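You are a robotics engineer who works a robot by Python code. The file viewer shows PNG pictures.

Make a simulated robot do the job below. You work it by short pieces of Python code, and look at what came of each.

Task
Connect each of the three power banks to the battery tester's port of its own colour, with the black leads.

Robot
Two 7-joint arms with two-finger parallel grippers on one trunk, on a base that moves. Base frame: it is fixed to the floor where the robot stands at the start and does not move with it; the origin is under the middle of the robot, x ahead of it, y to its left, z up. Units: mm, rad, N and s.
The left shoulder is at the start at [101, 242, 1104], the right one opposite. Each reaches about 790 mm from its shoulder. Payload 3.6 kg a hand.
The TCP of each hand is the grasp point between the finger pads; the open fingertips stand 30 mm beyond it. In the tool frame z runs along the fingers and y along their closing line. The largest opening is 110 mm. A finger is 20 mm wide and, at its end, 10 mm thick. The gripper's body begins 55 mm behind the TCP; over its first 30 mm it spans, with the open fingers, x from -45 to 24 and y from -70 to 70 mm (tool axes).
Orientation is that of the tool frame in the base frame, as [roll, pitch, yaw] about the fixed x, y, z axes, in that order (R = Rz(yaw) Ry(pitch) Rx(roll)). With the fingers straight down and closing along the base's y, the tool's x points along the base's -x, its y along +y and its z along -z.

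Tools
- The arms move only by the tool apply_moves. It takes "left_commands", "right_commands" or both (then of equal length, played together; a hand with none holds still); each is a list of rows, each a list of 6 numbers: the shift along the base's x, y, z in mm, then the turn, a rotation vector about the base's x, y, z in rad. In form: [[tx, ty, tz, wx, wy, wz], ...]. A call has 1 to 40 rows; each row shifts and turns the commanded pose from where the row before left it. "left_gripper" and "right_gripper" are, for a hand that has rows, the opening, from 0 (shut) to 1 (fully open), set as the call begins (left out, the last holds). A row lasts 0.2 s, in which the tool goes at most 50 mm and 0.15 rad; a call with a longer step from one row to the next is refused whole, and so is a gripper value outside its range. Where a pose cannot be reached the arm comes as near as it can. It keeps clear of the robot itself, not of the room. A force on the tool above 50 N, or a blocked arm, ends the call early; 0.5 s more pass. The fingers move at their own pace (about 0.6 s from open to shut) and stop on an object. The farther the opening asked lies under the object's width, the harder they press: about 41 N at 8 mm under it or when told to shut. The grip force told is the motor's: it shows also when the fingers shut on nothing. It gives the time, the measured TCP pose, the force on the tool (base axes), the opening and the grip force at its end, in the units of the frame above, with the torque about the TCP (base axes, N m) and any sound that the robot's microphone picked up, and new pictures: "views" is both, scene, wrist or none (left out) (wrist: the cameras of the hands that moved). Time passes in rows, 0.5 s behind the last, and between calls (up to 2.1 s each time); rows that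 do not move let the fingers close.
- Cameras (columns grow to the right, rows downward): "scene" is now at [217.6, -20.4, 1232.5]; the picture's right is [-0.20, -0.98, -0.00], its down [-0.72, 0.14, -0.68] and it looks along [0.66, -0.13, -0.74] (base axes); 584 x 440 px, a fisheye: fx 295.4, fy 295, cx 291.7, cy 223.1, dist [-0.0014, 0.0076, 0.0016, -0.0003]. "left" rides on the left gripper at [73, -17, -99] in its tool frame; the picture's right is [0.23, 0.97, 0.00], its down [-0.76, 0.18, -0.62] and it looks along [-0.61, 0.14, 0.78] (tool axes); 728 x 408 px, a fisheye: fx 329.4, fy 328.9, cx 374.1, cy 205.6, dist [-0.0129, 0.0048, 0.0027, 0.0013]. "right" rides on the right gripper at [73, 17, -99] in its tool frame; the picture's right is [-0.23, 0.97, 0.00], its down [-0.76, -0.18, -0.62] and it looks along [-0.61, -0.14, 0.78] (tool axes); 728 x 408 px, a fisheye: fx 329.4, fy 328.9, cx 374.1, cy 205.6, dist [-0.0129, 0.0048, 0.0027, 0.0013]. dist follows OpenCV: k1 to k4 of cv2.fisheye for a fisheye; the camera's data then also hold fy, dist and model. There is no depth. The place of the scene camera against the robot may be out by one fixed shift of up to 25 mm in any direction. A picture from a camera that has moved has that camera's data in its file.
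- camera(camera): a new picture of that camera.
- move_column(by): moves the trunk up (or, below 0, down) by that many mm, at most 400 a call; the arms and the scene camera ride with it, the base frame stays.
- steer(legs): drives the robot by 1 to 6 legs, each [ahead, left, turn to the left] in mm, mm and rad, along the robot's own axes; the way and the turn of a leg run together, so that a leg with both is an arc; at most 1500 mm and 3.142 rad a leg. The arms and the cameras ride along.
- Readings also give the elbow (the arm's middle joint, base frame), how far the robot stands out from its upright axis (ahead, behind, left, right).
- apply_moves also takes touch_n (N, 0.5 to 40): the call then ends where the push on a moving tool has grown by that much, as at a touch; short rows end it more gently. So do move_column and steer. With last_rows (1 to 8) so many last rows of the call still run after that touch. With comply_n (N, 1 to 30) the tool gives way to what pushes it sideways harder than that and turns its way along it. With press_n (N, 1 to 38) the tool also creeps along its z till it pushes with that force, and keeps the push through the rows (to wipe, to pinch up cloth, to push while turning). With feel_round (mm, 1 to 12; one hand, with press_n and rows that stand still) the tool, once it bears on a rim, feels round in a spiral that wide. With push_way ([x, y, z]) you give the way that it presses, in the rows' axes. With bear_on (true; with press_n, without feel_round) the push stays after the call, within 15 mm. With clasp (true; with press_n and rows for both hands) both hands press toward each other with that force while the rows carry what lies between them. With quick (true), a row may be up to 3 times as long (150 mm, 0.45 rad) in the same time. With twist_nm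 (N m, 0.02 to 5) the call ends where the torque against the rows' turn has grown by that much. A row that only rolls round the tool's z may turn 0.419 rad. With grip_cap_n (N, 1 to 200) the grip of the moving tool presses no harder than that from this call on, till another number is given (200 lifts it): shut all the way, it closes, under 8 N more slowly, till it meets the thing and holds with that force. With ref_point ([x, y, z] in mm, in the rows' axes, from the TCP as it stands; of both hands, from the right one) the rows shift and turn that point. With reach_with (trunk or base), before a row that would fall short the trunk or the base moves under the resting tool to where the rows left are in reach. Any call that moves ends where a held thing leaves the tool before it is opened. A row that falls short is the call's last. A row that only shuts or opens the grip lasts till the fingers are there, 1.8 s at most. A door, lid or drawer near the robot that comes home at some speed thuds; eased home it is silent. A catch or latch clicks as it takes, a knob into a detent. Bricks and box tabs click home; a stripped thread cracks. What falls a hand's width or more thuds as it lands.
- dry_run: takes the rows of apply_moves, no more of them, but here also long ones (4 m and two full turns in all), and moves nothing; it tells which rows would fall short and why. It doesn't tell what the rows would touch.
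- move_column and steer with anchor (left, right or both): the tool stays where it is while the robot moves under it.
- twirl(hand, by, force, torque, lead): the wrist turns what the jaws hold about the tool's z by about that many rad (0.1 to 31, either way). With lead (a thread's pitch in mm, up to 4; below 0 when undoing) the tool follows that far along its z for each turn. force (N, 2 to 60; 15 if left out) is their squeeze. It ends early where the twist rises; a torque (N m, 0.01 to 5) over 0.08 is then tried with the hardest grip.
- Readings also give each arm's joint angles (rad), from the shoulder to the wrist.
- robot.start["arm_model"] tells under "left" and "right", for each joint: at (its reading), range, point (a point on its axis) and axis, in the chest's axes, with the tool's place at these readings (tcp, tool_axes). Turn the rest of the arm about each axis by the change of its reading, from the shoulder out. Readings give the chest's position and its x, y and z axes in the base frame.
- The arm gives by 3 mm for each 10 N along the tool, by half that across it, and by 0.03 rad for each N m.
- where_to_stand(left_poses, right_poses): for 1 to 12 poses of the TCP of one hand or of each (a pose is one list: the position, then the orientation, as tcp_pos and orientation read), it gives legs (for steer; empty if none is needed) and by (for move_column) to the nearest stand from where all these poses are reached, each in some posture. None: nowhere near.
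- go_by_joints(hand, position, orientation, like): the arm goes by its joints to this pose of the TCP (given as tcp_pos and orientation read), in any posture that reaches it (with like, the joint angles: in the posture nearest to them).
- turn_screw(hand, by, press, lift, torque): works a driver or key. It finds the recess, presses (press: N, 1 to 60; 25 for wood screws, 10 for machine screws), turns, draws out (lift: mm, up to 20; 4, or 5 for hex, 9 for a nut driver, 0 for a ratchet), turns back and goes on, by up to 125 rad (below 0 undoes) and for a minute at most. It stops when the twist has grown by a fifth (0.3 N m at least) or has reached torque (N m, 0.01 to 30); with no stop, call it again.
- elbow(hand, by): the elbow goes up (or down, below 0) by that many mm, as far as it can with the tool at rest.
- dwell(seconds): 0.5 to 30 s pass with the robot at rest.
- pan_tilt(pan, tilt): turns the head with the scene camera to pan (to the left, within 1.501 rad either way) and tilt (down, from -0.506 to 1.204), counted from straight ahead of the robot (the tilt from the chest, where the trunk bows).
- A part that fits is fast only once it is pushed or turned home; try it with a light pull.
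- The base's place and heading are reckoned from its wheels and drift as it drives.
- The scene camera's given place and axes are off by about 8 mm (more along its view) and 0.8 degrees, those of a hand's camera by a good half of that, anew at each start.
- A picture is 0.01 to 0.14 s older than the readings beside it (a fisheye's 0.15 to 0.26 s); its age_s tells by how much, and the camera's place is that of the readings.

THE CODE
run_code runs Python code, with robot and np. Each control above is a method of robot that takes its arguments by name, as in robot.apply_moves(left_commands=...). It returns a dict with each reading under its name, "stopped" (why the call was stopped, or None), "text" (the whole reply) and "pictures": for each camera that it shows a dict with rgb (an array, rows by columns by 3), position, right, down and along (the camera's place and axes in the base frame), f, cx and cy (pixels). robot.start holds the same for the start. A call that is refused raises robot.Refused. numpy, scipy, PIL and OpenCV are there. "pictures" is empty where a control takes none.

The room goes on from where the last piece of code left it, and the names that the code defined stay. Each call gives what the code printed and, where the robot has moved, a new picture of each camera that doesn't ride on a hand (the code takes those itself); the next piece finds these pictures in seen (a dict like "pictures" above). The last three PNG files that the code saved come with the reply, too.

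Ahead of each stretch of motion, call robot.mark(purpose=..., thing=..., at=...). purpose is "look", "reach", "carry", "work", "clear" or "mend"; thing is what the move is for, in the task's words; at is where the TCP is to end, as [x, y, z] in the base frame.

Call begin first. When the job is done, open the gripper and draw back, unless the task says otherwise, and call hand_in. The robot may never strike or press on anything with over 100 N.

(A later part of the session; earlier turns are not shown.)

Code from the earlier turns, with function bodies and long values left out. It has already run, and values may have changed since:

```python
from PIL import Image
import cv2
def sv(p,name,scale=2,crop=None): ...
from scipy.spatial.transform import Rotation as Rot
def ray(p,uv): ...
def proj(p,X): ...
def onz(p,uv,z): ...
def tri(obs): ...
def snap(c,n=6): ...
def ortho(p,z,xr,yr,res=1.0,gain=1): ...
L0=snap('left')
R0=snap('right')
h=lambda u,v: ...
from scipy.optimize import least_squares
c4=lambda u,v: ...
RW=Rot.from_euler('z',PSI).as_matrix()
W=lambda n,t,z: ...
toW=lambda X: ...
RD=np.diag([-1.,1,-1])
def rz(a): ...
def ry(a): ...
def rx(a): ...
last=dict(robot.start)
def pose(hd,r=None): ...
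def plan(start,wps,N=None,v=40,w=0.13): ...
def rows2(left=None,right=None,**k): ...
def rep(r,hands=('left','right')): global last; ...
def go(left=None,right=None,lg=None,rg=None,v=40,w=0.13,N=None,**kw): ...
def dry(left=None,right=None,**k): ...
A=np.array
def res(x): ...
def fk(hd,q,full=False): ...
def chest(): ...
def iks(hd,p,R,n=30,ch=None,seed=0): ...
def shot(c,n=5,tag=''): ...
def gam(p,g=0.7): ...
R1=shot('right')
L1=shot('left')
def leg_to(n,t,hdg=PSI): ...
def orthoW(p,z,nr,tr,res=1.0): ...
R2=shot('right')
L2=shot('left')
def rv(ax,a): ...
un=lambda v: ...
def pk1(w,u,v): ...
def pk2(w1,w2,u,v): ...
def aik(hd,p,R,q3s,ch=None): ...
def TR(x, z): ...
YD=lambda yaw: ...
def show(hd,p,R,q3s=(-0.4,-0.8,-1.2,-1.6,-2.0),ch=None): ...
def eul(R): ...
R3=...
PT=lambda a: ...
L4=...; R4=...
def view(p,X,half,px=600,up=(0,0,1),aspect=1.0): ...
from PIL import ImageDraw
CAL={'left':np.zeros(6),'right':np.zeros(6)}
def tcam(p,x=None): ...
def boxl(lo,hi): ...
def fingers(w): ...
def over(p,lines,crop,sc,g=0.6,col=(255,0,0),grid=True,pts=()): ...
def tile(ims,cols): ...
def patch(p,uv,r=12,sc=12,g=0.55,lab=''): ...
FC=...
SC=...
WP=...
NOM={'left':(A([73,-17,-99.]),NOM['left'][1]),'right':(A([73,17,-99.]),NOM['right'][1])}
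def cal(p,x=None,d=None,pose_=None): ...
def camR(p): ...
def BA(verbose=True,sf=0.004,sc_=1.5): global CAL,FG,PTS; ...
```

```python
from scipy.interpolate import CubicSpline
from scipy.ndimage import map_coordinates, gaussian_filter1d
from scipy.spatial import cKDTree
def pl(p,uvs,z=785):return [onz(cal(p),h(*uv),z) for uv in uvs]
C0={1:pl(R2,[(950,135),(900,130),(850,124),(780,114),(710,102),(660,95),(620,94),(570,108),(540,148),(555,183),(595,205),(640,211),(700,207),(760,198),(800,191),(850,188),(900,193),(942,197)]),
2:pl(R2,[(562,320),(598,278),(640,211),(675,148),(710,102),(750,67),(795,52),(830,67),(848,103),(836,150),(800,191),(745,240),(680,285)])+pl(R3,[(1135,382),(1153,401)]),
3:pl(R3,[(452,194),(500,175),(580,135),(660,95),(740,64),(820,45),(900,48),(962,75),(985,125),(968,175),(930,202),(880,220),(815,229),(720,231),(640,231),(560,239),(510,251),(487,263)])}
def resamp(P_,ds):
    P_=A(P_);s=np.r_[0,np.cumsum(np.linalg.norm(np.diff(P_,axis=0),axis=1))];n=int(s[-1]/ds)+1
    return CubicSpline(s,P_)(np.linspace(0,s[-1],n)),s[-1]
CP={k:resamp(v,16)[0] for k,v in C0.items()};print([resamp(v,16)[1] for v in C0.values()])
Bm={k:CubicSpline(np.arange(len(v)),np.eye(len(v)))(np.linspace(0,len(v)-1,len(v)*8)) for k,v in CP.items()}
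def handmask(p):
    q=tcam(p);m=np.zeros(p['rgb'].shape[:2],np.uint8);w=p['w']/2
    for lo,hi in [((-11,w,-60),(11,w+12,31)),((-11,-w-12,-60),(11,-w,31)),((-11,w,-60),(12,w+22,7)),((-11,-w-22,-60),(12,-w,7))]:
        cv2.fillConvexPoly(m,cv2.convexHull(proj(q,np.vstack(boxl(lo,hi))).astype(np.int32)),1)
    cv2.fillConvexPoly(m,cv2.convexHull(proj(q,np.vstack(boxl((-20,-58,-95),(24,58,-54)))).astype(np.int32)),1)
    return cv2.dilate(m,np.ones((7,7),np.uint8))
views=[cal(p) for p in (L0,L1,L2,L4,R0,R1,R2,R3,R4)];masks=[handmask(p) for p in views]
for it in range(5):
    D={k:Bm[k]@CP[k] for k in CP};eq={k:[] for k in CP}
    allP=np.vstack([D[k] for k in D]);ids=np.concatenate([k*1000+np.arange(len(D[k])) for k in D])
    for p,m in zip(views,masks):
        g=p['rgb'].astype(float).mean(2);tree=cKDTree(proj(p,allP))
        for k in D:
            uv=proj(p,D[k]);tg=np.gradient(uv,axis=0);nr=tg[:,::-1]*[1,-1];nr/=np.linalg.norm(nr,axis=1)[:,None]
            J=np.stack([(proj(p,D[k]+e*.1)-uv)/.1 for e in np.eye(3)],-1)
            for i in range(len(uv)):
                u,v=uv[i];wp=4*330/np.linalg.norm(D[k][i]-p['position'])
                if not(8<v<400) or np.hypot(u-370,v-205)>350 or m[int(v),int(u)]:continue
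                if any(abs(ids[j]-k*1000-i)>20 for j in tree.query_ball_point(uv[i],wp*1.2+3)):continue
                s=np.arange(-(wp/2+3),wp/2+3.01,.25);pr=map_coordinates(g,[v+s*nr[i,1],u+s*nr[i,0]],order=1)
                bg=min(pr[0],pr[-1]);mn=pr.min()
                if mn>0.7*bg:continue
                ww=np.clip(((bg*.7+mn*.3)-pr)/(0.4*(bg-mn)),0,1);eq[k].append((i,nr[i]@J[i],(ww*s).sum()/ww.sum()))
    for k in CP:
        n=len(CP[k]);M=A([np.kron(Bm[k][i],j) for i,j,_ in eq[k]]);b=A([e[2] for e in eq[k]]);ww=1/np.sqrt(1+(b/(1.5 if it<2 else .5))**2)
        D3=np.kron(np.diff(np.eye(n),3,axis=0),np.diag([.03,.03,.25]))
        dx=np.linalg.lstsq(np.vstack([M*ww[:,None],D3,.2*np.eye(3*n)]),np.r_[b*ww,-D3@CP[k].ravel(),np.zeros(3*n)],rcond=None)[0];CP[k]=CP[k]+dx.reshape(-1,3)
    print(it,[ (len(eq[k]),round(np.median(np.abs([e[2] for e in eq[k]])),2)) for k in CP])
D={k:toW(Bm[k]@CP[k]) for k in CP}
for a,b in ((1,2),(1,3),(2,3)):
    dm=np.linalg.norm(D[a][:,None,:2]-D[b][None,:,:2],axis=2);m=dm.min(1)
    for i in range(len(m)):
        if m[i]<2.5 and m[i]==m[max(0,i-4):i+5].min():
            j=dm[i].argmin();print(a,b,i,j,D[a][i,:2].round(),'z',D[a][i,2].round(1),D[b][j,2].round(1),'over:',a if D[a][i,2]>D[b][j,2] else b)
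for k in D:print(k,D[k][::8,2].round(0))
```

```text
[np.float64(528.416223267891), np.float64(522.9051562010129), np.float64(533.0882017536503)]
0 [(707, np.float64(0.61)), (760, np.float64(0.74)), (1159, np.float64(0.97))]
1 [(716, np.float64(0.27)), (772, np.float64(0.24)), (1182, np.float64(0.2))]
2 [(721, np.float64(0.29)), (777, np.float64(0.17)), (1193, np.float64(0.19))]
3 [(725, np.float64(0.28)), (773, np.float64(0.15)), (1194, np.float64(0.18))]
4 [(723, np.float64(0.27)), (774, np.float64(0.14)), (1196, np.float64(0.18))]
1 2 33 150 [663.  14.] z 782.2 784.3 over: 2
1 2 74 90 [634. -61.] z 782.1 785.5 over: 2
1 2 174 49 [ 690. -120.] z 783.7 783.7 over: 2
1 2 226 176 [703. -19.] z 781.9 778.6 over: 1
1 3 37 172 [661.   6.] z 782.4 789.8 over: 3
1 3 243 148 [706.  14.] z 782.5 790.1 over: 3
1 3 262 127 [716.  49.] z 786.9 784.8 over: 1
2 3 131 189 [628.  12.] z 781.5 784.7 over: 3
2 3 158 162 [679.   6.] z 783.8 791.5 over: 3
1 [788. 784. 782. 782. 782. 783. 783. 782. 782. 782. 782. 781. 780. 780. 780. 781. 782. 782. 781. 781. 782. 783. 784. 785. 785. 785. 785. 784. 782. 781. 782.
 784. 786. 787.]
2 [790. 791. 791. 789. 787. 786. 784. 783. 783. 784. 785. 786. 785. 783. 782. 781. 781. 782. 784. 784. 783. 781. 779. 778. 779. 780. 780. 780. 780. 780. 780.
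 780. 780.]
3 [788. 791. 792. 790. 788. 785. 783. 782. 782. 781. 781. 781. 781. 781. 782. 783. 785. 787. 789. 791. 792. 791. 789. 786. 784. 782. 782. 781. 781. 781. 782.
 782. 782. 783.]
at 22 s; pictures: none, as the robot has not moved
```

```python
# plug frame: x along the axis to the tip, origin at the body's front face, y = width, z = thickness
DIM={'A':dict(L=28,w=16,h=8,l=12,mw=12,mh=4.5,sr=11),'C':dict(L=28,w=12,h=6.5,l=7,mw=8.3,mh=2.5,sr=11)}
def plines(k,p,R):
    d=DIM[k];ls=boxl((-d['L'],-d['w']/2,-d['h']/2),(0,d['w']/2,d['h']/2))+boxl((0,-d['mw']/2,-d['mh']/2),(d['l'],d['mw']/2,d['mh']/2))+[A([[-d['L'],0,0],[-d['L']-d['sr'],0,0]])]
    return [l@R.T+p for l in ls]
def PR(yaw,pitch=0,roll=90):return RW@rz(np.radians(yaw))@ry(np.radians(pitch))@rx(np.radians(roll))
def ov(p,lines,X,half=32,px=700,g=0.55,up=(0,0,1),aspect=1.0,col=(255,0,0)):
    im=Image.fromarray(gam(view(p,X,half,px,up,aspect),g));dr=ImageDraw.Draw(im)
    X=A(X,float);d=X-p['position'];D_=np.linalg.norm(d);d=d/D_;r_=un(np.cross(d,up));dn=np.cross(d,r_)
    for l in lines:
        v=l-p['position'];s=D_/(v@d)*(px-1)/2/half
        dr.line(list(zip((v@r_)*s+(px-1)/2,(v@dn)*s+(int(px*aspect)-1)/2)),fill=col)
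    return im
Ra=PR(77);pa=PTS['A1']+Ra[:,0]*14;Rc_=PR(77);pc=PTS['C1']+Rc_[:,0]*14
tile([ov(cal(p),plines(k,q,R),q-R[:,0]*13,up=W(1,0,0) if p is R4 else (0,0,1),aspect=.65) for k,q,R in(('A',pa,Ra),('C',pc,Rc_)) for p in (R4,L4)],2).save('a.png')
for nm,R in [('45',TR((1,0,0),(0,1,-1))),('60',TR((1,0,0),(0,.866,-.5)))]:
    print(nm);show('right',W(500,290,930),R)
show('left',W(520,330,930),TR((-1,0,0),(0,-1,-1)))
```

```text
45
     [ 2.05  0.72 -2.    2.31  1.71 -0.54 -1.47] [ 466. -117. 1156.] 0.21
     [ 1.69  0.78 -1.6   2.31  1.71 -0.88 -1.4 ] [ 459. -131. 1076.] 0.21
     [ 1.32  0.74 -1.2   2.31  1.75 -1.23 -1.34] [ 445. -121.  998.] 0.21
     [ 0.96  0.55 -0.8   2.31  1.81 -1.68 -1.25] [419. -77. 912.] 0.21
     [ 0.65  0.11 -0.4   2.31  2.06 -2.5  -0.98] [369.  46. 830.] 0.21
     [ 2.05  0.72 -2.    2.31 -1.71  0.54  1.4 ] [ 466. -117. 1156.] 0.21
     [ 1.69  0.78 -1.6   2.31 -1.89  0.88  1.28] [ 459. -131. 1076.] 0.21
     [ 1.32  0.74 -1.2   2.31 -2.07  1.23  1.13] [ 445. -121.  998.] 0.21
     [ 0.96  0.55 -0.8   2.31 -2.35  1.68  0.88] [419. -77. 912.] 0.21
60
     [ 1.91  0.83 -2.    2.3   1.78 -0.27 -1.86] [ 449. -144. 1117.] 0.21
     [ 1.55  0.89 -1.6   2.3   1.71 -0.56 -1.73] [ 432. -155. 1050.] 0.21
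     [ 1.2   0.85 -1.2   2.3   1.72 -0.85 -1.67] [ 412. -147.  984.] 0.21
     [ 0.85  0.69 -0.8   2.3   1.75 -1.23 -1.6 ] [ 384. -113.  909.] 0.21
     [ 0.55  0.3  -0.4   2.3   1.85 -1.86 -1.47] [340. -12. 827.] 0.21
     [ 1.91  0.83 -2.    2.3  -1.5   0.27  1.15] [ 449. -144. 1117.] 0.21
     [ 1.55  0.89 -1.6   2.3  -1.71  0.56  1.12] [ 432. -155. 1050.] 0.21
     [ 1.2   0.85 -1.2   2.3  -1.87  0.85  1.03] [ 412. -147.  984.] 0.21
     [ 0.85  0.69 -0.8   2.3  -2.07  1.23  0.86] [ 384. -113.  909.] 0.21
     [ 0.55  0.3  -0.4   2.3  -2.47  1.86  0.49] [340. -12. 827.] 0.21
     [ 2.05  0.7  -2.    2.22  1.85 -0.54  1.51] [ 465.  733. 1156.] 0.29
     [ 1.7   0.76 -1.6   2.22  1.8  -0.88  1.64] [ 459.  747. 1078.] 0.29
     [ 1.34  0.72 -1.2   2.22  1.8  -1.23  1.72] [ 446.  737. 1001.] 0.29
     [ 0.99  0.54 -0.8   2.22  1.84 -1.67  1.83] [423. 693. 916.] 0.29
     [ 0.69  0.12 -0.4   2.22  2.03 -2.45  2.08] [379. 576. 838.] 0.29
     [ 2.05  0.7  -2.    2.22 -1.56  0.54 -1.91] [ 465.  733. 1156.] 0.29
     [ 1.7   0.76 -1.6   2.22 -1.81  0.88 -1.97] [ 459.  747. 1078.] 0.29
     [ 1.34  0.72 -1.2   2.22 -2.02  1.23 -2.09] [ 446.  737. 1001.] 0.29
     [ 0.99  0.54 -0.8   2.22 -2.31  1.67 -2.33] [423. 693. 916.] 0.29
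at 22 s; pictures: a.png
```

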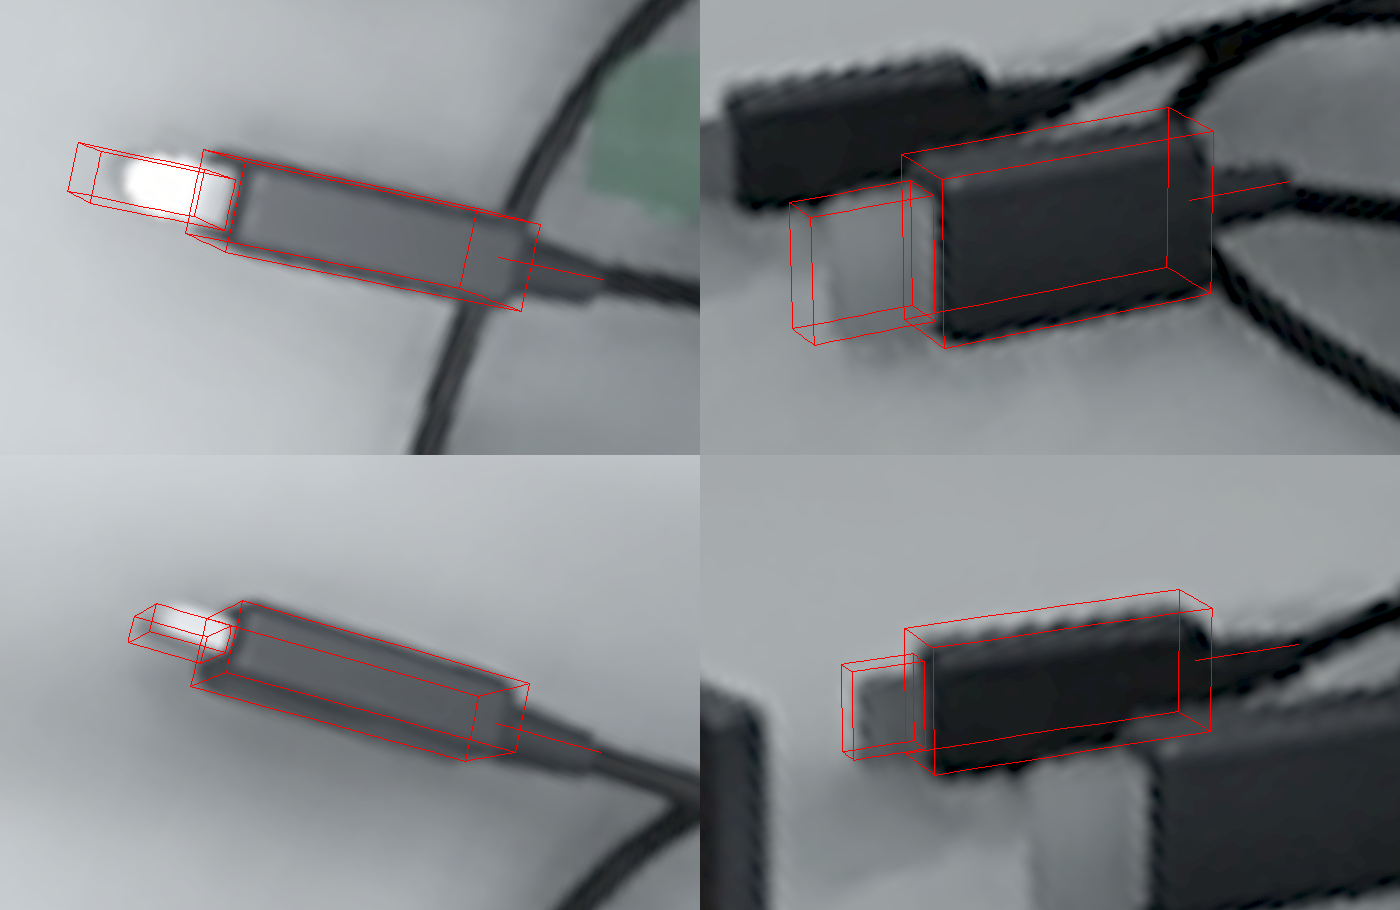

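```python
DIM={'A':dict(L=27.5,w=15.5,h=7.5,l=10,mw=12,mh=4.5,sr=10),'C':dict(L=27,w=12,h=6.5,l=6.5,mw=8.3,mh=2.5,sr=10)}
e1=toW(tri([(cal(R3),h(483,265)),(cal(R4),h(351,477)),(cal(L1),h(208,132)),(cal(L0),h(534,124))])[0]);a3=un(toW(PTS['A3'])-e1);print(e1,a3,np.degrees(np.arctan2(a3[1],a3[0])))
a3[2]=0;a3=un(a3);g3=toW(PTS['A3'])-a3*19.3
RHL=TR((-1,0,0),(0,-1,-1));RHR=TR((1,0,0),(0,1,-1))
H=W(560,330,910);nW=W(1,0,0)
Lst=(H-11*nW-RHL[:,2]*(23+60),RHL)
Lw=[Lst];Rw=[(W(560,75,880),YD(np.radians(-55))),(W(g3[0],g3[1],850),TR(a3,(0,0,-1)))]
t=robot.dry_run(**rows2(Lw,Rw))['text'];print(t)
dry(None,Rw+[(W(g3[0],g3[1],813),TR(a3,(0,0,-1)))])
if 'every row' in t:
    robot.mark(purpose='reach',thing='first black lead, USB-A plug',at=W(g3[0],g3[1],813).tolist())
    r=go(Lw,Rw,lg=34,rg=26)
    R5=shot('right');L5=shot('left');sv(gam(R5),'a.png',2);sv(gam(L5),'b.png',2)
```

```text
[478.599  69.811 789.057] [-0.981  0.191  0.02 ] 169.01497357105487
every row is in reach
18 rows: every row is in reach
t 26.3 stopped: None
left W [549.  391.  968.8] rpy [-0.787 -0.001  0.003] F [ 0.3 -0.7 -0.6] M [ 0.03 -0.02 -0.01] w 32.9 g 0.1 
   q [1.791, 0.935, -1.564, 2.168, 2.149, -0.983, 1.37] elb [ 422.  787. 1104.]
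right W [469.5  72.1 850.1] rpy [ 0.004  0.004 -0.195] F [ 0.3 -0.7 -0.1] M [ 0.01  0.02 -0.04] w 24.7 g 0.0 
   q [1.841, 1.108, -1.888, 2.449, -2.269, 1.646, -2.08] elb [ 385. -199. 1102.]
  > left joints allow a turn about the tool's z of: [4.712, -2.443]
  > right joints allow a turn about the tool's z of: [5.585, -1.047]
at 26 s; pictures: scene, a.png, b.png
```

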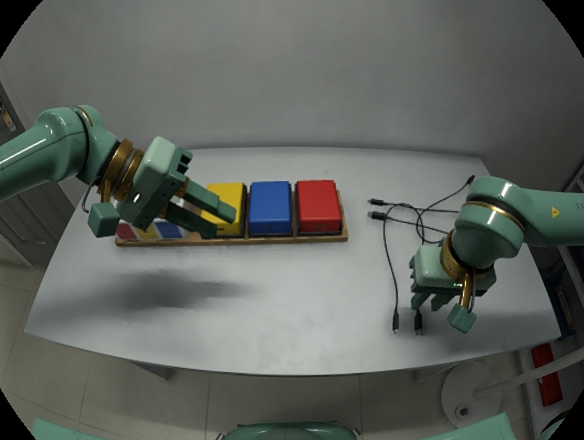

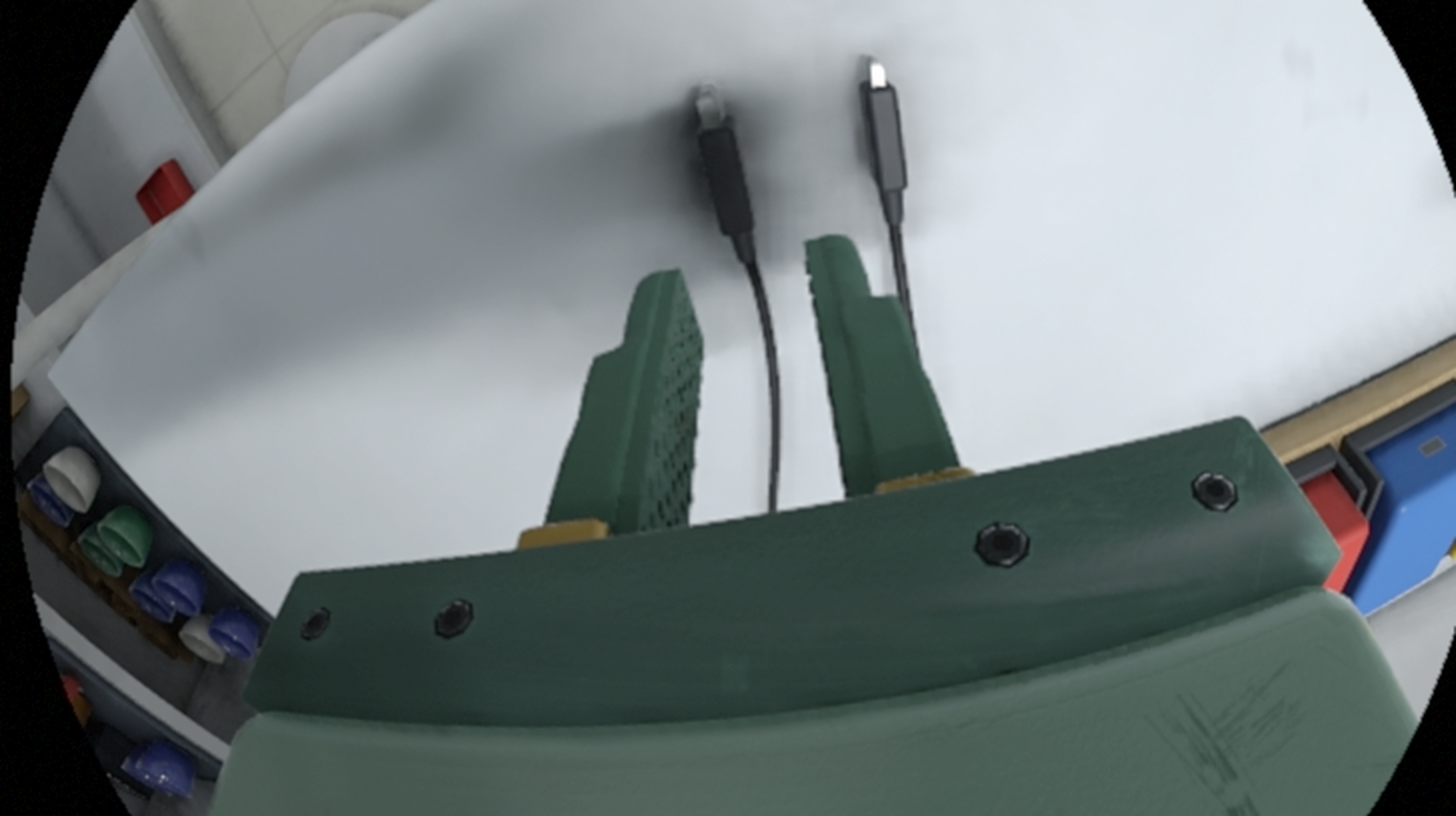

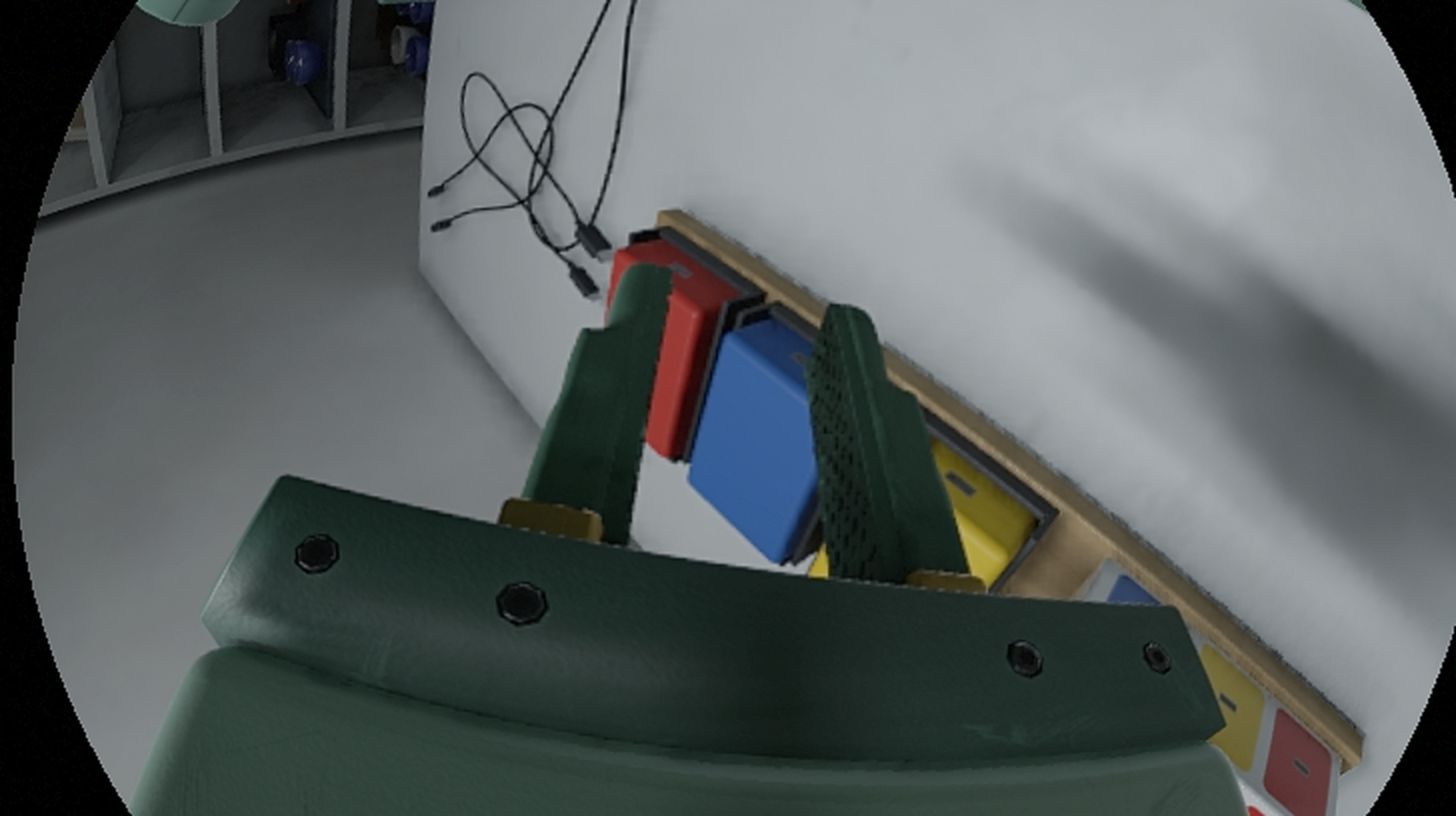

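```python
def rbox(d,r=1.0):
    dirs=un_([[a,b,c] for a in(0,.5,1) for b in(0,.5,1) for c in(0,.5,1) if a+b+c>0])
    hs=A([d['L'],d['w'],d['h']])/2-r
    return np.vstack([(hs+r*dirs)*[a,b,c] for a in(-1,1) for b in(-1,1) for c in(-1,1)])-[d['L']/2,0,0]
def un_(v):v=A(v,float);return v/np.linalg.norm(v,axis=1)[:,None]
def fmask(p,hands):
    m=np.zeros(p['rgb'].shape[:2],np.uint8)
    for (tp_,R),w in hands:
        w=w/2+1.1
        for lo,hi in [((-9.7,w,-55),(9.7,w+10,30)),((-9.7,-w-10,-55),(9.7,-w,30)),((-10,w+3,-55),(11,w+19,6)),((-10,-w-19,-55),(11,-w-3,6))]:
            cv2.fillConvexPoly(m,cv2.convexHull(np.round(proj(p,np.vstack(boxl(lo,hi))@R.T+tp_)).astype(np.int32)),1)
    return cv2.dilate(m,np.ones((5,5),np.uint8))
def fitplug(k,pics,p0,R0_,sp=(3,3,3),sr=(.05,.05,.05),rng=(7,5,3,2,2,2),masks=None):
    # sp, sr: priors in the plug's own axes
    V=rbox(DIM[k]);x=np.zeros(6);sg=np.r_[sp,sr];d=DIM[k]
    masks=masks or [fmask(p,p.get('hands',[(p['pose'],p['w'])])) for p in pics]
    tf=lambda x,V:V@(R0_@Rot.from_rotvec(x[3:]).as_matrix()).T+p0+R0_@x[:3]
    for rg in rng:
        M=[];b=[]
        for p,m in zip(pics,masks):
            g=cv2.GaussianBlur(p['rgb'].astype(np.float32).mean(2),(0,0),0.6);uv=proj(p,tf(x,V));hi=cv2.convexHull(uv.astype(np.float32),returnPoints=False).ravel();c=uv.mean(0)
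            m=m.copy();cv2.fillConvexPoly(m,cv2.convexHull(np.round(proj(p,tf(x,np.vstack(boxl((-d['L']-10,-3,-3),(-d['L'],3,3)))))).astype(np.int32)),1)
            hi=np.r_[hi,hi[0]];sl=np.r_[0,np.cumsum(np.linalg.norm(np.diff(uv[hi],axis=0),axis=1))]
            for s_ in np.arange(0.5,sl[-1],1.5):
                j=np.searchsorted(sl,s_)-1;f=(s_-sl[j])/(sl[j+1]-sl[j]);Q=V[hi[j]]*(1-f)+V[hi[j+1]]*f;e=uv[hi[j+1]]-uv[hi[j]];nr=un([e[1],-e[0]]);q=proj(p,tf(x,Q))
                if nr@(q-c)<0:nr=-nr
                if not(3<q[1]<404 and 3<q[0]<724) or m[int(round(q[1])),int(round(q[0]))]:continue
                s=np.arange(-rg,rg+.01,.1);f_=lambda o:map_coordinates(g,[q[1]+(s+o)*nr[1],q[0]+(s+o)*nr[0]],order=1)
                gr=(f_(.8)-f_(-.8))/(f_(-1.5)+15);i=gr.argmax();ga=f_(.8)-f_(-.8);lo=max(0,i-10);i=lo+ga[lo:i+11].argmax()
                if ga[i]<4 or i in(0,len(s)-1):continue
                M.append([nr@(proj(p,tf(x+e_*1e-3,Q))-q)/1e-3 for e_ in np.eye(6)]);b.append(s[i])
        M=A(M);b=A(b);dx=np.zeros(6)
        for _ in range(8):
            ww=1/np.sqrt(1+((b-M@dx)/0.6)**2)/1.2
            dx=np.linalg.lstsq(np.vstack([M*ww[:,None],np.diag(1/sg)]),np.r_[b*ww,-x/sg],rcond=None)[0]
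        x+=dx
    print('fit',k,'n',len(b),'med',np.median(np.abs(b-M@dx)).round(2),'bias',np.median(b-M@dx).round(2),'dx',x.round(3))
    return p0+R0_@x[:3],R0_@Rot.from_rotvec(x[3:]).as_matrix()
def pshow(p,R):print('  plug W',toW(p).round(1),'yaw,pitch,roll',Rot.from_matrix(RW.T@R).as_euler('ZYX',degrees=True).round(1))
Rp=PR(169);pp=PTS['A3']+Rp[:,0]*13.75;pp[2]=788.7
pp,Rp=fitplug('A',[cal(R5),cal(R4),cal(R3)],pp,Rp,sp=(3,.7,3),sr=(.03,.08,.03));pshow(pp,Rp)
pp,Rp=fitplug('A',[cal(R5)],pp,Rp,sp=(3,.2,3),sr=(.01,.08,.01));pshow(pp,Rp)
tile([ov(cal(p),plines('A',pp,Rp),pp-Rp[:,0]*13,up=W(0,1,0) if p is R5 else (0,0,1),aspect=.65) for p in (R5,R4)],2).save('a.png')
```

```text
fit A n 155 med 0.34 bias 0.19 dx [ 0.739 -0.355 -0.757 -0.033 -0.038  0.004]
  plug W [438.1  76.9 788.3] yaw,pitch,roll [166.8  -0.3  88.1]
fit A n 72 med 0.21 bias 0.11 dx [-0.807  0.006 -0.212 -0.003  0.008 -0.   ]
  plug W [438.8  76.5 788.3] yaw,pitch,roll [167.3  -0.2  88. ]
at 26 s; pictures: a.png
```

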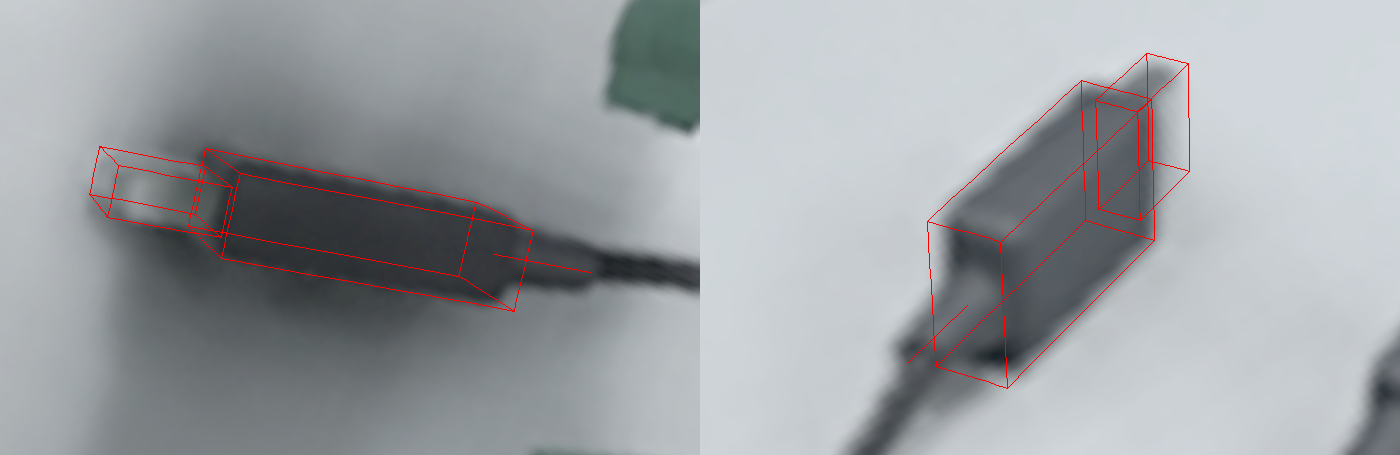

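```python
def both(n=5):
    o=[]
    for c in('right','left'):
        p=shot(c,n);p['hands']=[(pose(x),last[x+'_width']) for x in('left','right')];o.append(p)
    return o
def grip(hd,w,cap=None,n=1,**kw):
    if cap:kw['grip_cap_n']=cap
    return rep(robot.apply_moves(**{hd+'_commands':[[0]*6]*n,hd+'_gripper':w/110},**kw),[hd])
def inhand(hd,p,R):
    tp_,tR_=pose(hd);return tR_.T@(p-tp_),tR_.T@R
a=Rp[:,0].copy();a[2]=0;a=un(a);g=pp-33*a;g[2]=813
r=go(None,[(g,TR(toW(a),(0,0,-1)))],v=12,touch_n=4)
R6=shot('right')
pp,Rp=fitplug('A',[cal(R6)],pp,Rp,sp=(3,.5,3),sr=(.02,.08,.01));pshow(pp,Rp);print(inhand('right',pp,Rp))
ov(cal(R6),plines('A',pp,Rp),pp-Rp[:,0]*18,half=40,px=1000,up=W(0,1,0),aspect=.65).save('a.png')
```

```text
t 28.4 stopped: None
right W [471.9  69.  812.1] rpy [-0.005  0.001 -0.211] F [0.9 0.4 0. ] M [-0.02  0.01  0.  ] w 24.7 g 0.1 
   q [1.747, 1.086, -1.934, 2.396, -2.36, 1.576, -2.033] elb [ 388. -193. 1085.]
  > right joints allow a turn about the tool's z of: [5.585, -1.222]
fit A n 56 med 0.25 bias -0.1 dx [ 0.474 -0.094 -0.253  0.02   0.006  0.001]
  plug W [438.3  76.4 788.2] yaw,pitch,roll [167.6  -0.3  89.1]
(array([34.418,  0.308, 23.894]), array([[ 1.   , -0.004, -0.005],
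       [ 0.005, -0.021,  1.   ],
       [-0.004, -1.   , -0.021]]))
at 28 s; pictures: scene, a.png
```

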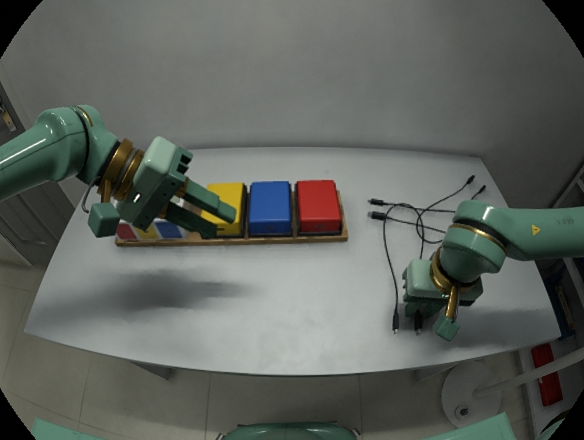

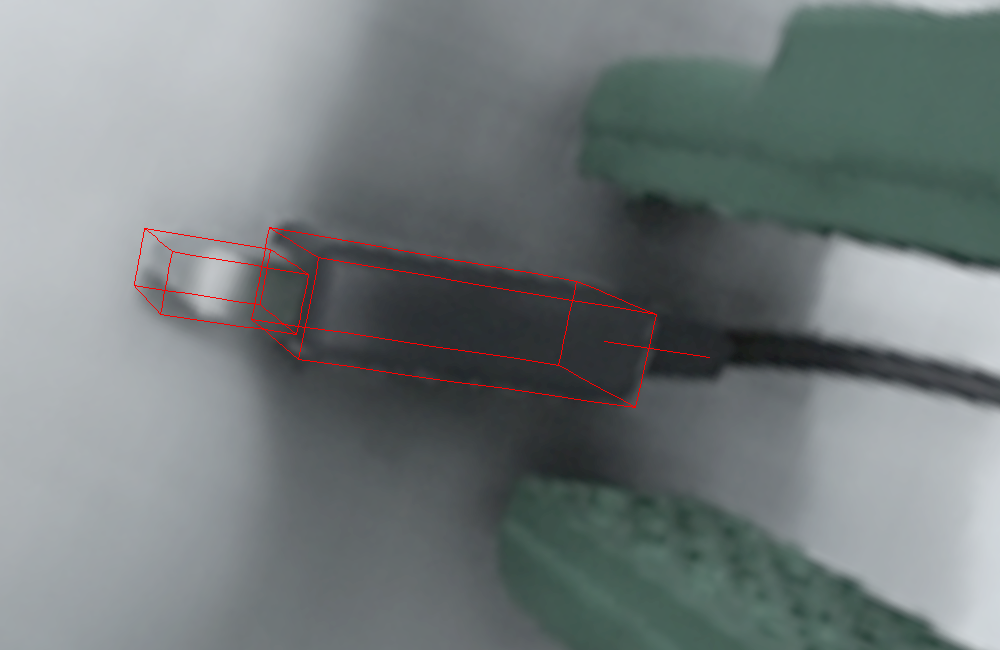

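```python
r=rep(robot.apply_moves(right_commands=[[*(a*1.7+A([0,0,.4])),0,0,0]]+[[0]*6]*4,right_gripper=0,grip_cap_n=20),['right'])
R7=shot('right')
pp,Rp=fitplug('A',[cal(R7)],pp,Rp,sp=(3,.5,3),sr=(.02,.08,.02));pshow(pp,Rp);IH=inhand('right',pp,Rp);print(IH)
ov(cal(R7),plines('A',pp,Rp),pp-Rp[:,0]*18,half=40,px=1000,up=W(0,1,0),aspect=.65).save('a.png')
```

```text
t 29.6 stopped: None
right W [470.   69.2 813.7] rpy [-0.005 -0.002 -0.216] F [-0.1  0.4  0.8] M [ 0.01  0.07 -0.01] w 8.0 g 18.4 
   q [1.747, 1.089, -1.932, 2.407, -2.365, 1.58, -2.025] elb [ 385. -198. 1085.]
  > right joints allow a turn about the tool's z of: [5.585, -1.222]
fit A n 50 med 0.19 bias -0.08 dx [-1.238 -0.017 -1.185  0.013  0.003  0.001]
  plug W [439.3  75.  788.2] yaw,pitch,roll [167.8  -0.3  89.8]
(array([31.343, -0.839, 25.444]), array([[ 1.   , -0.008,  0.003],
       [-0.003, -0.007,  1.   ],
       [-0.008, -1.   , -0.007]]))
at 30 s; pictures: scene, a.png
```

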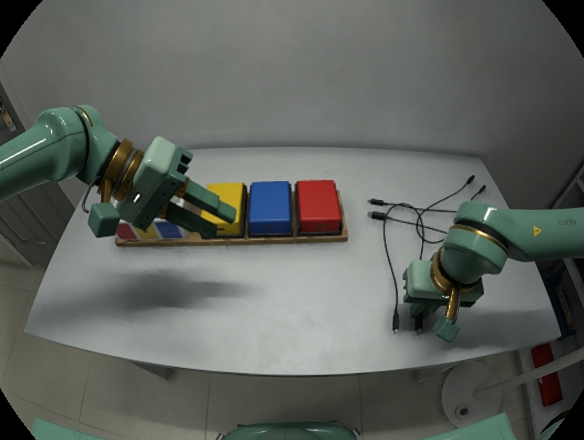

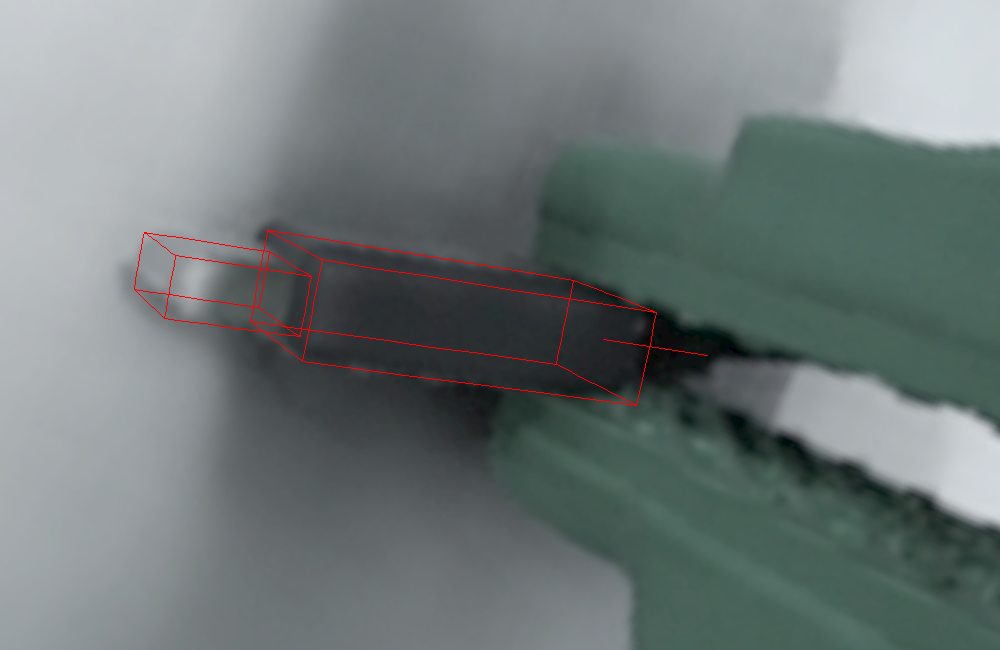

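```python
DIM['A'].update(L=28,w=16,h=8)
IH=(A([32.6,0,25.2]),A([[1,0,0],[0,0,1],[0,-1,0.]]))
Rh=(H-RHR@IH[0],RHR);print(toW(Rh[0]))
Rw=[(W(490,85,870),YD(np.radians(-25))),(W(535,190,965),RW@rx(.25)@rz(np.radians(-100))@RD)]
dry(None,Rw+[Rh])
robot.mark(purpose='carry',thing='first black lead, USB-A plug',at=Rh[0].tolist())
r=go(None,Rw)
R8,L8=both(3);sv(gam(R8),'a.png',2);sv(gam(L8),'b.png',2);sv(gam(snap('scene',3)),'c.png',4,(250,110,560,360))
```

```text
[527.4   312.181 927.819]
31 rows: every row is in reach
t 33.3 stopped: None
right W [535.9 192.6 963.6] rpy [-0.043  0.246 -1.756] F [-0.4  0.4 -0.2] M [ 0.02  0.01 -0.03] w 8.0 g 18.4 
   q [1.798, 0.791, -1.405, 2.185, -1.983, 1.756, -0.527] elb [ 461. -134. 1111.]
  > right joints allow a turn about the tool's z of: [4.014, -2.443]
at 33 s; pictures: scene, a.png, b.png, c.png
```

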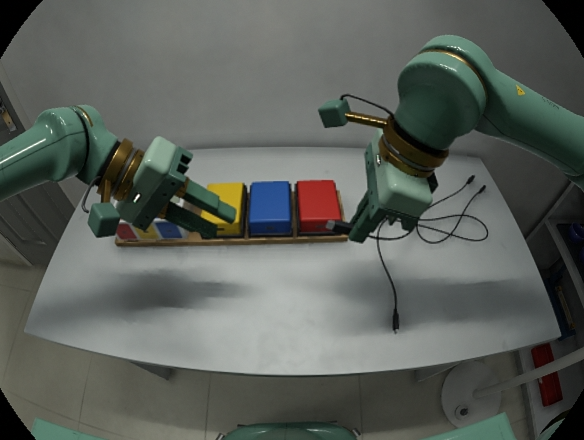

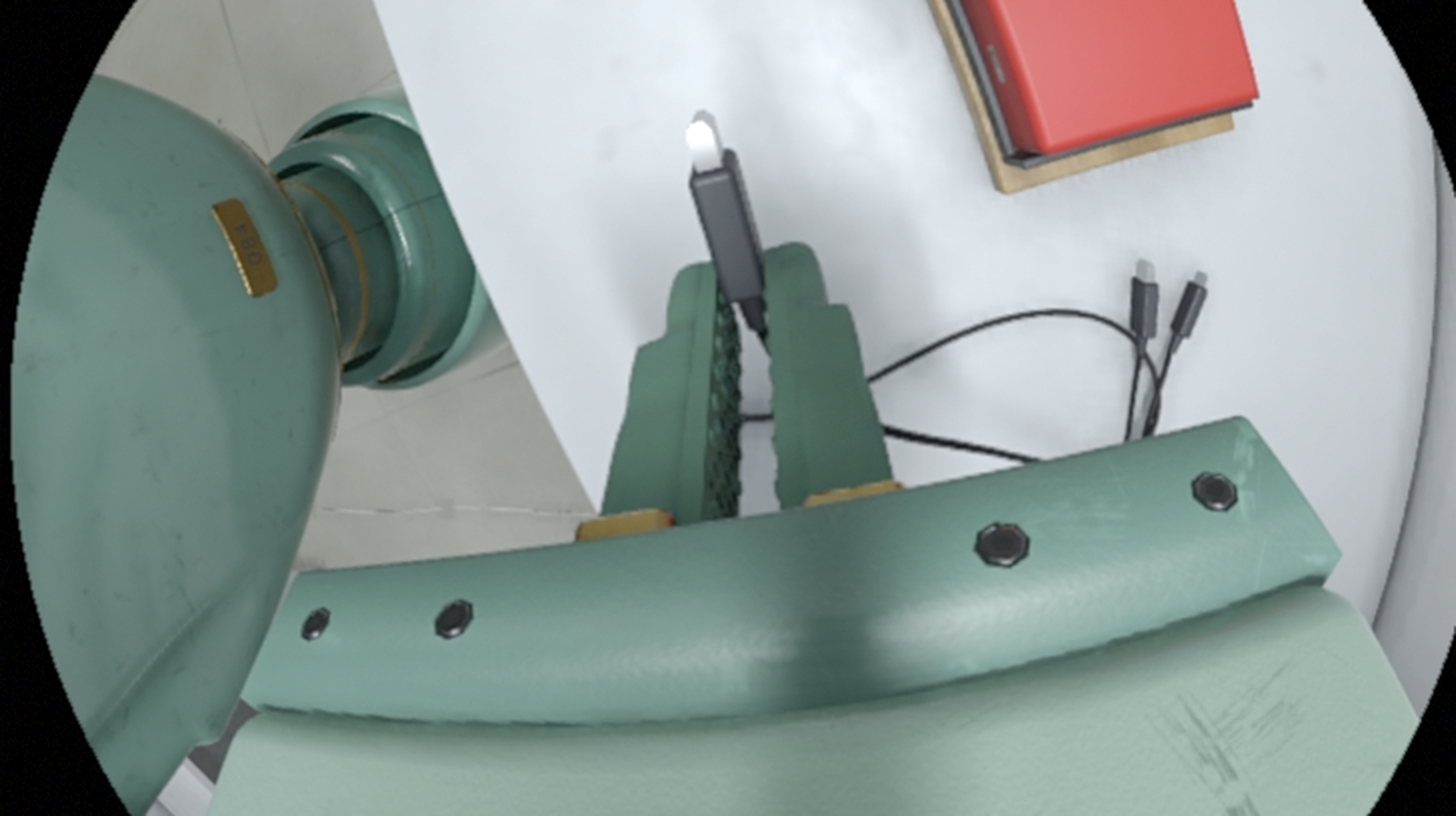

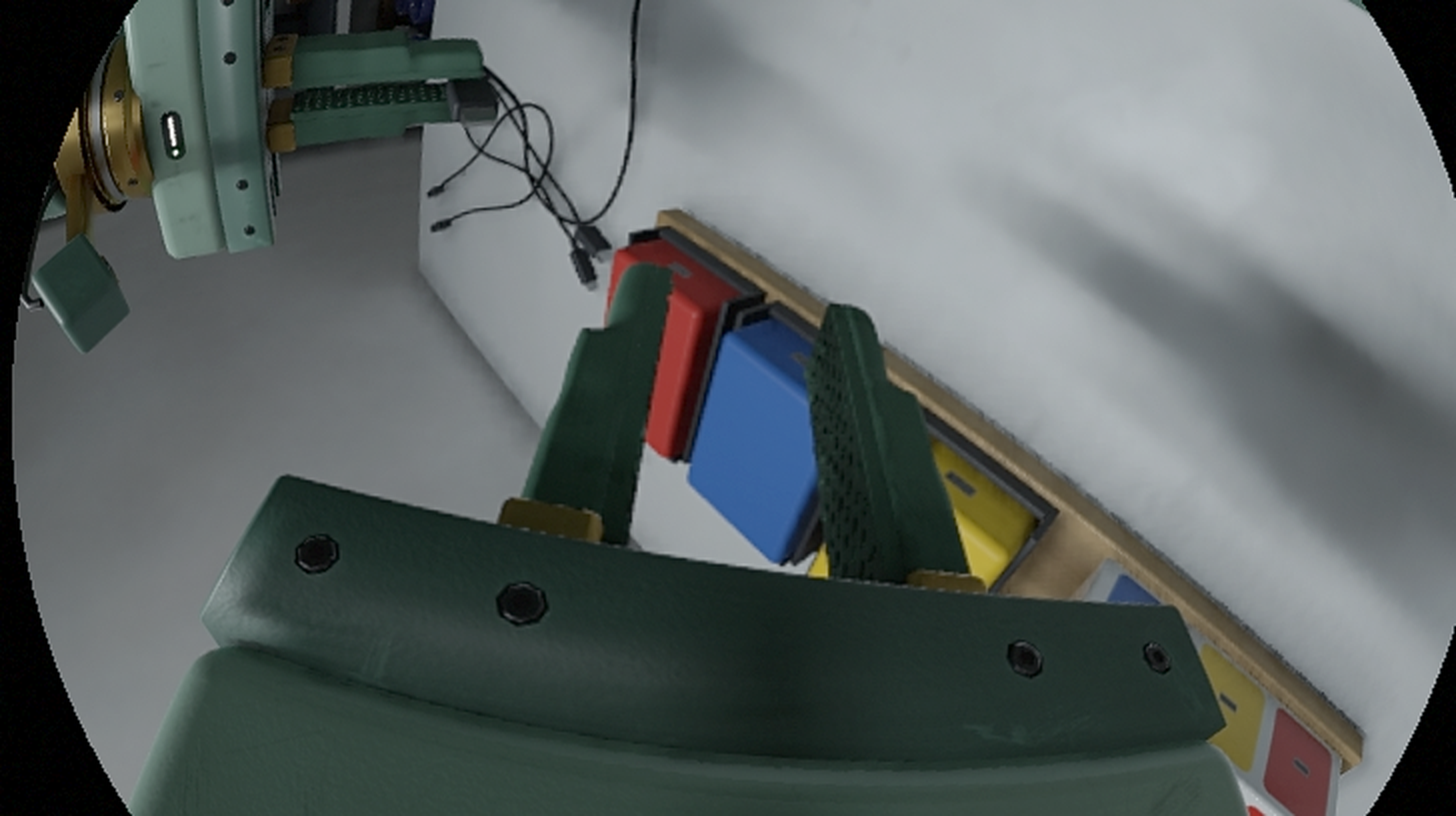

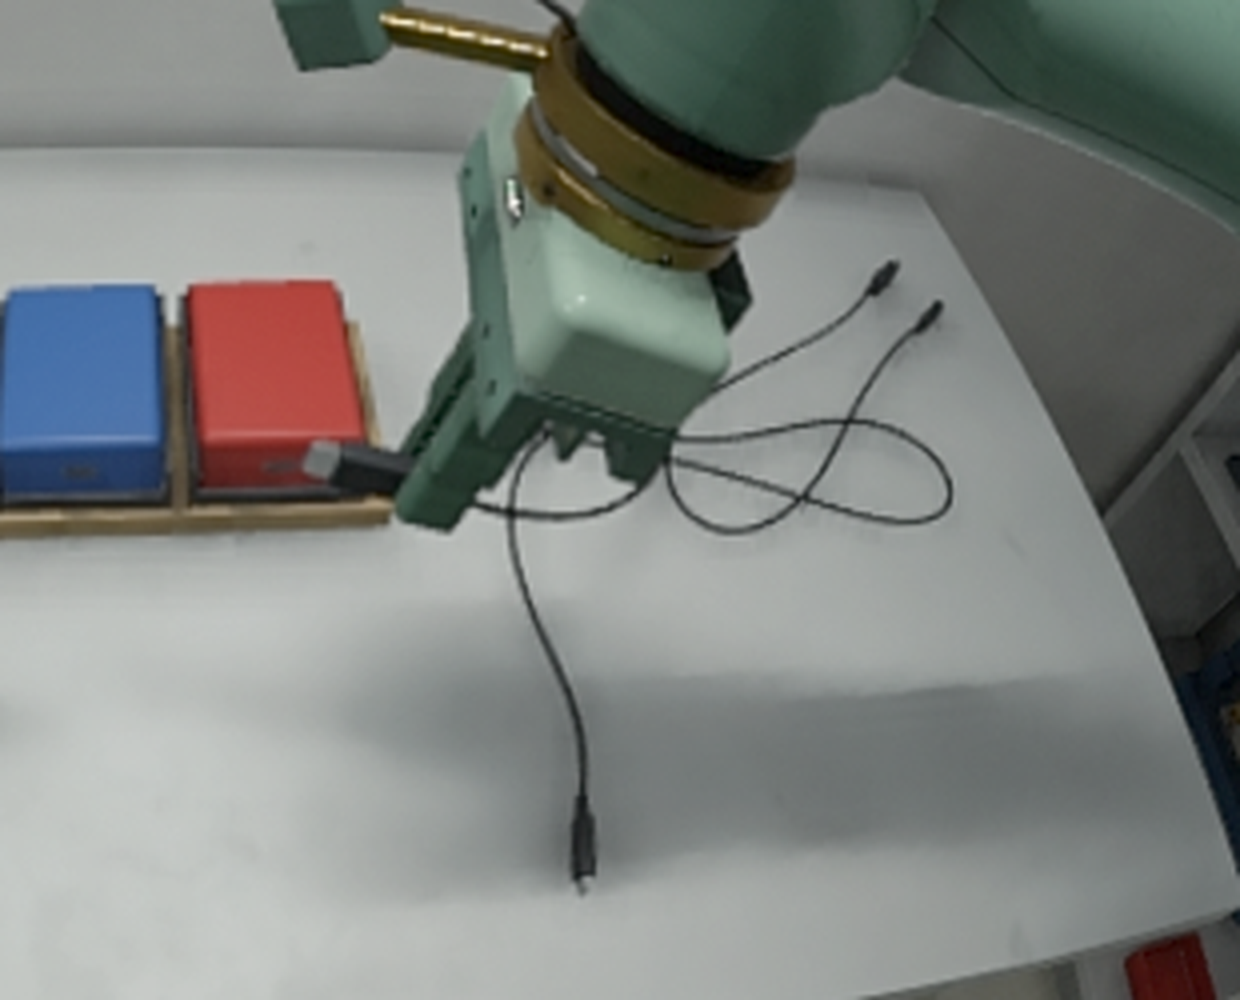

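```python
r=go(None,[Rh])
R9,L9=both(5);sv(gam(R9),'a.png',2);sv(gam(L9),'b.png',2)
tp_,tR_=pose('right');pp=tp_+tR_@IH[0];Rp=tR_@IH[1]
pp,Rp=fitplug('A',[cal(R9),cal(L9)],pp,Rp,sp=(3,3,3),sr=(.02,.05,.1));pshow(pp,Rp);print(inhand('right',pp,Rp));print(inhand('left',pp,Rp))
def fl(hd):tp_,R=pose(hd);return [l@R.T+tp_ for l in fingers(last[hd+'_width'])]
tile([ov(cal(p),plines('A',pp,Rp)+fl('right'),pp-Rp[:,0]*18,half=40,aspect=.8) for p in (R9,L9)],2).save('c.png')
```

```text
t 36.8 stopped: None
right W [527.  311.6 928.7] rpy [-0.787  0.005  3.141] F [-0.6  0.3 -0.6] M [ 0.04 -0.01  0.03] w 8.0 g 17.8 
   q [1.246, 0.613, -1.101, 2.183, -2.142, 1.347, 1.026] elb [455. -91. 974.]
  > right joints allow a turn about the tool's z of: [2.618, -4.189]
fit A n 132 med 0.27 bias -0.07 dx [-0.734 -0.631 -1.198  0.019  0.016 -0.017]
  plug W [559.  330.7 911.5] yaw,pitch,roll [  1.3  -0.2 136.1]
(array([31.866, -1.198, 25.831]), array([[ 1.   ,  0.018,  0.015],
       [-0.016,  0.019,  1.   ],
       [ 0.017, -1.   ,  0.019]]))
(array([-9.593, -2.025, 83.227]), array([[-1.   , -0.012, -0.015],
       [ 0.011, -1.   ,  0.021],
       [-0.015,  0.021,  1.   ]]))
at 39 s; pictures: scene, a.png, b.png, c.png
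```

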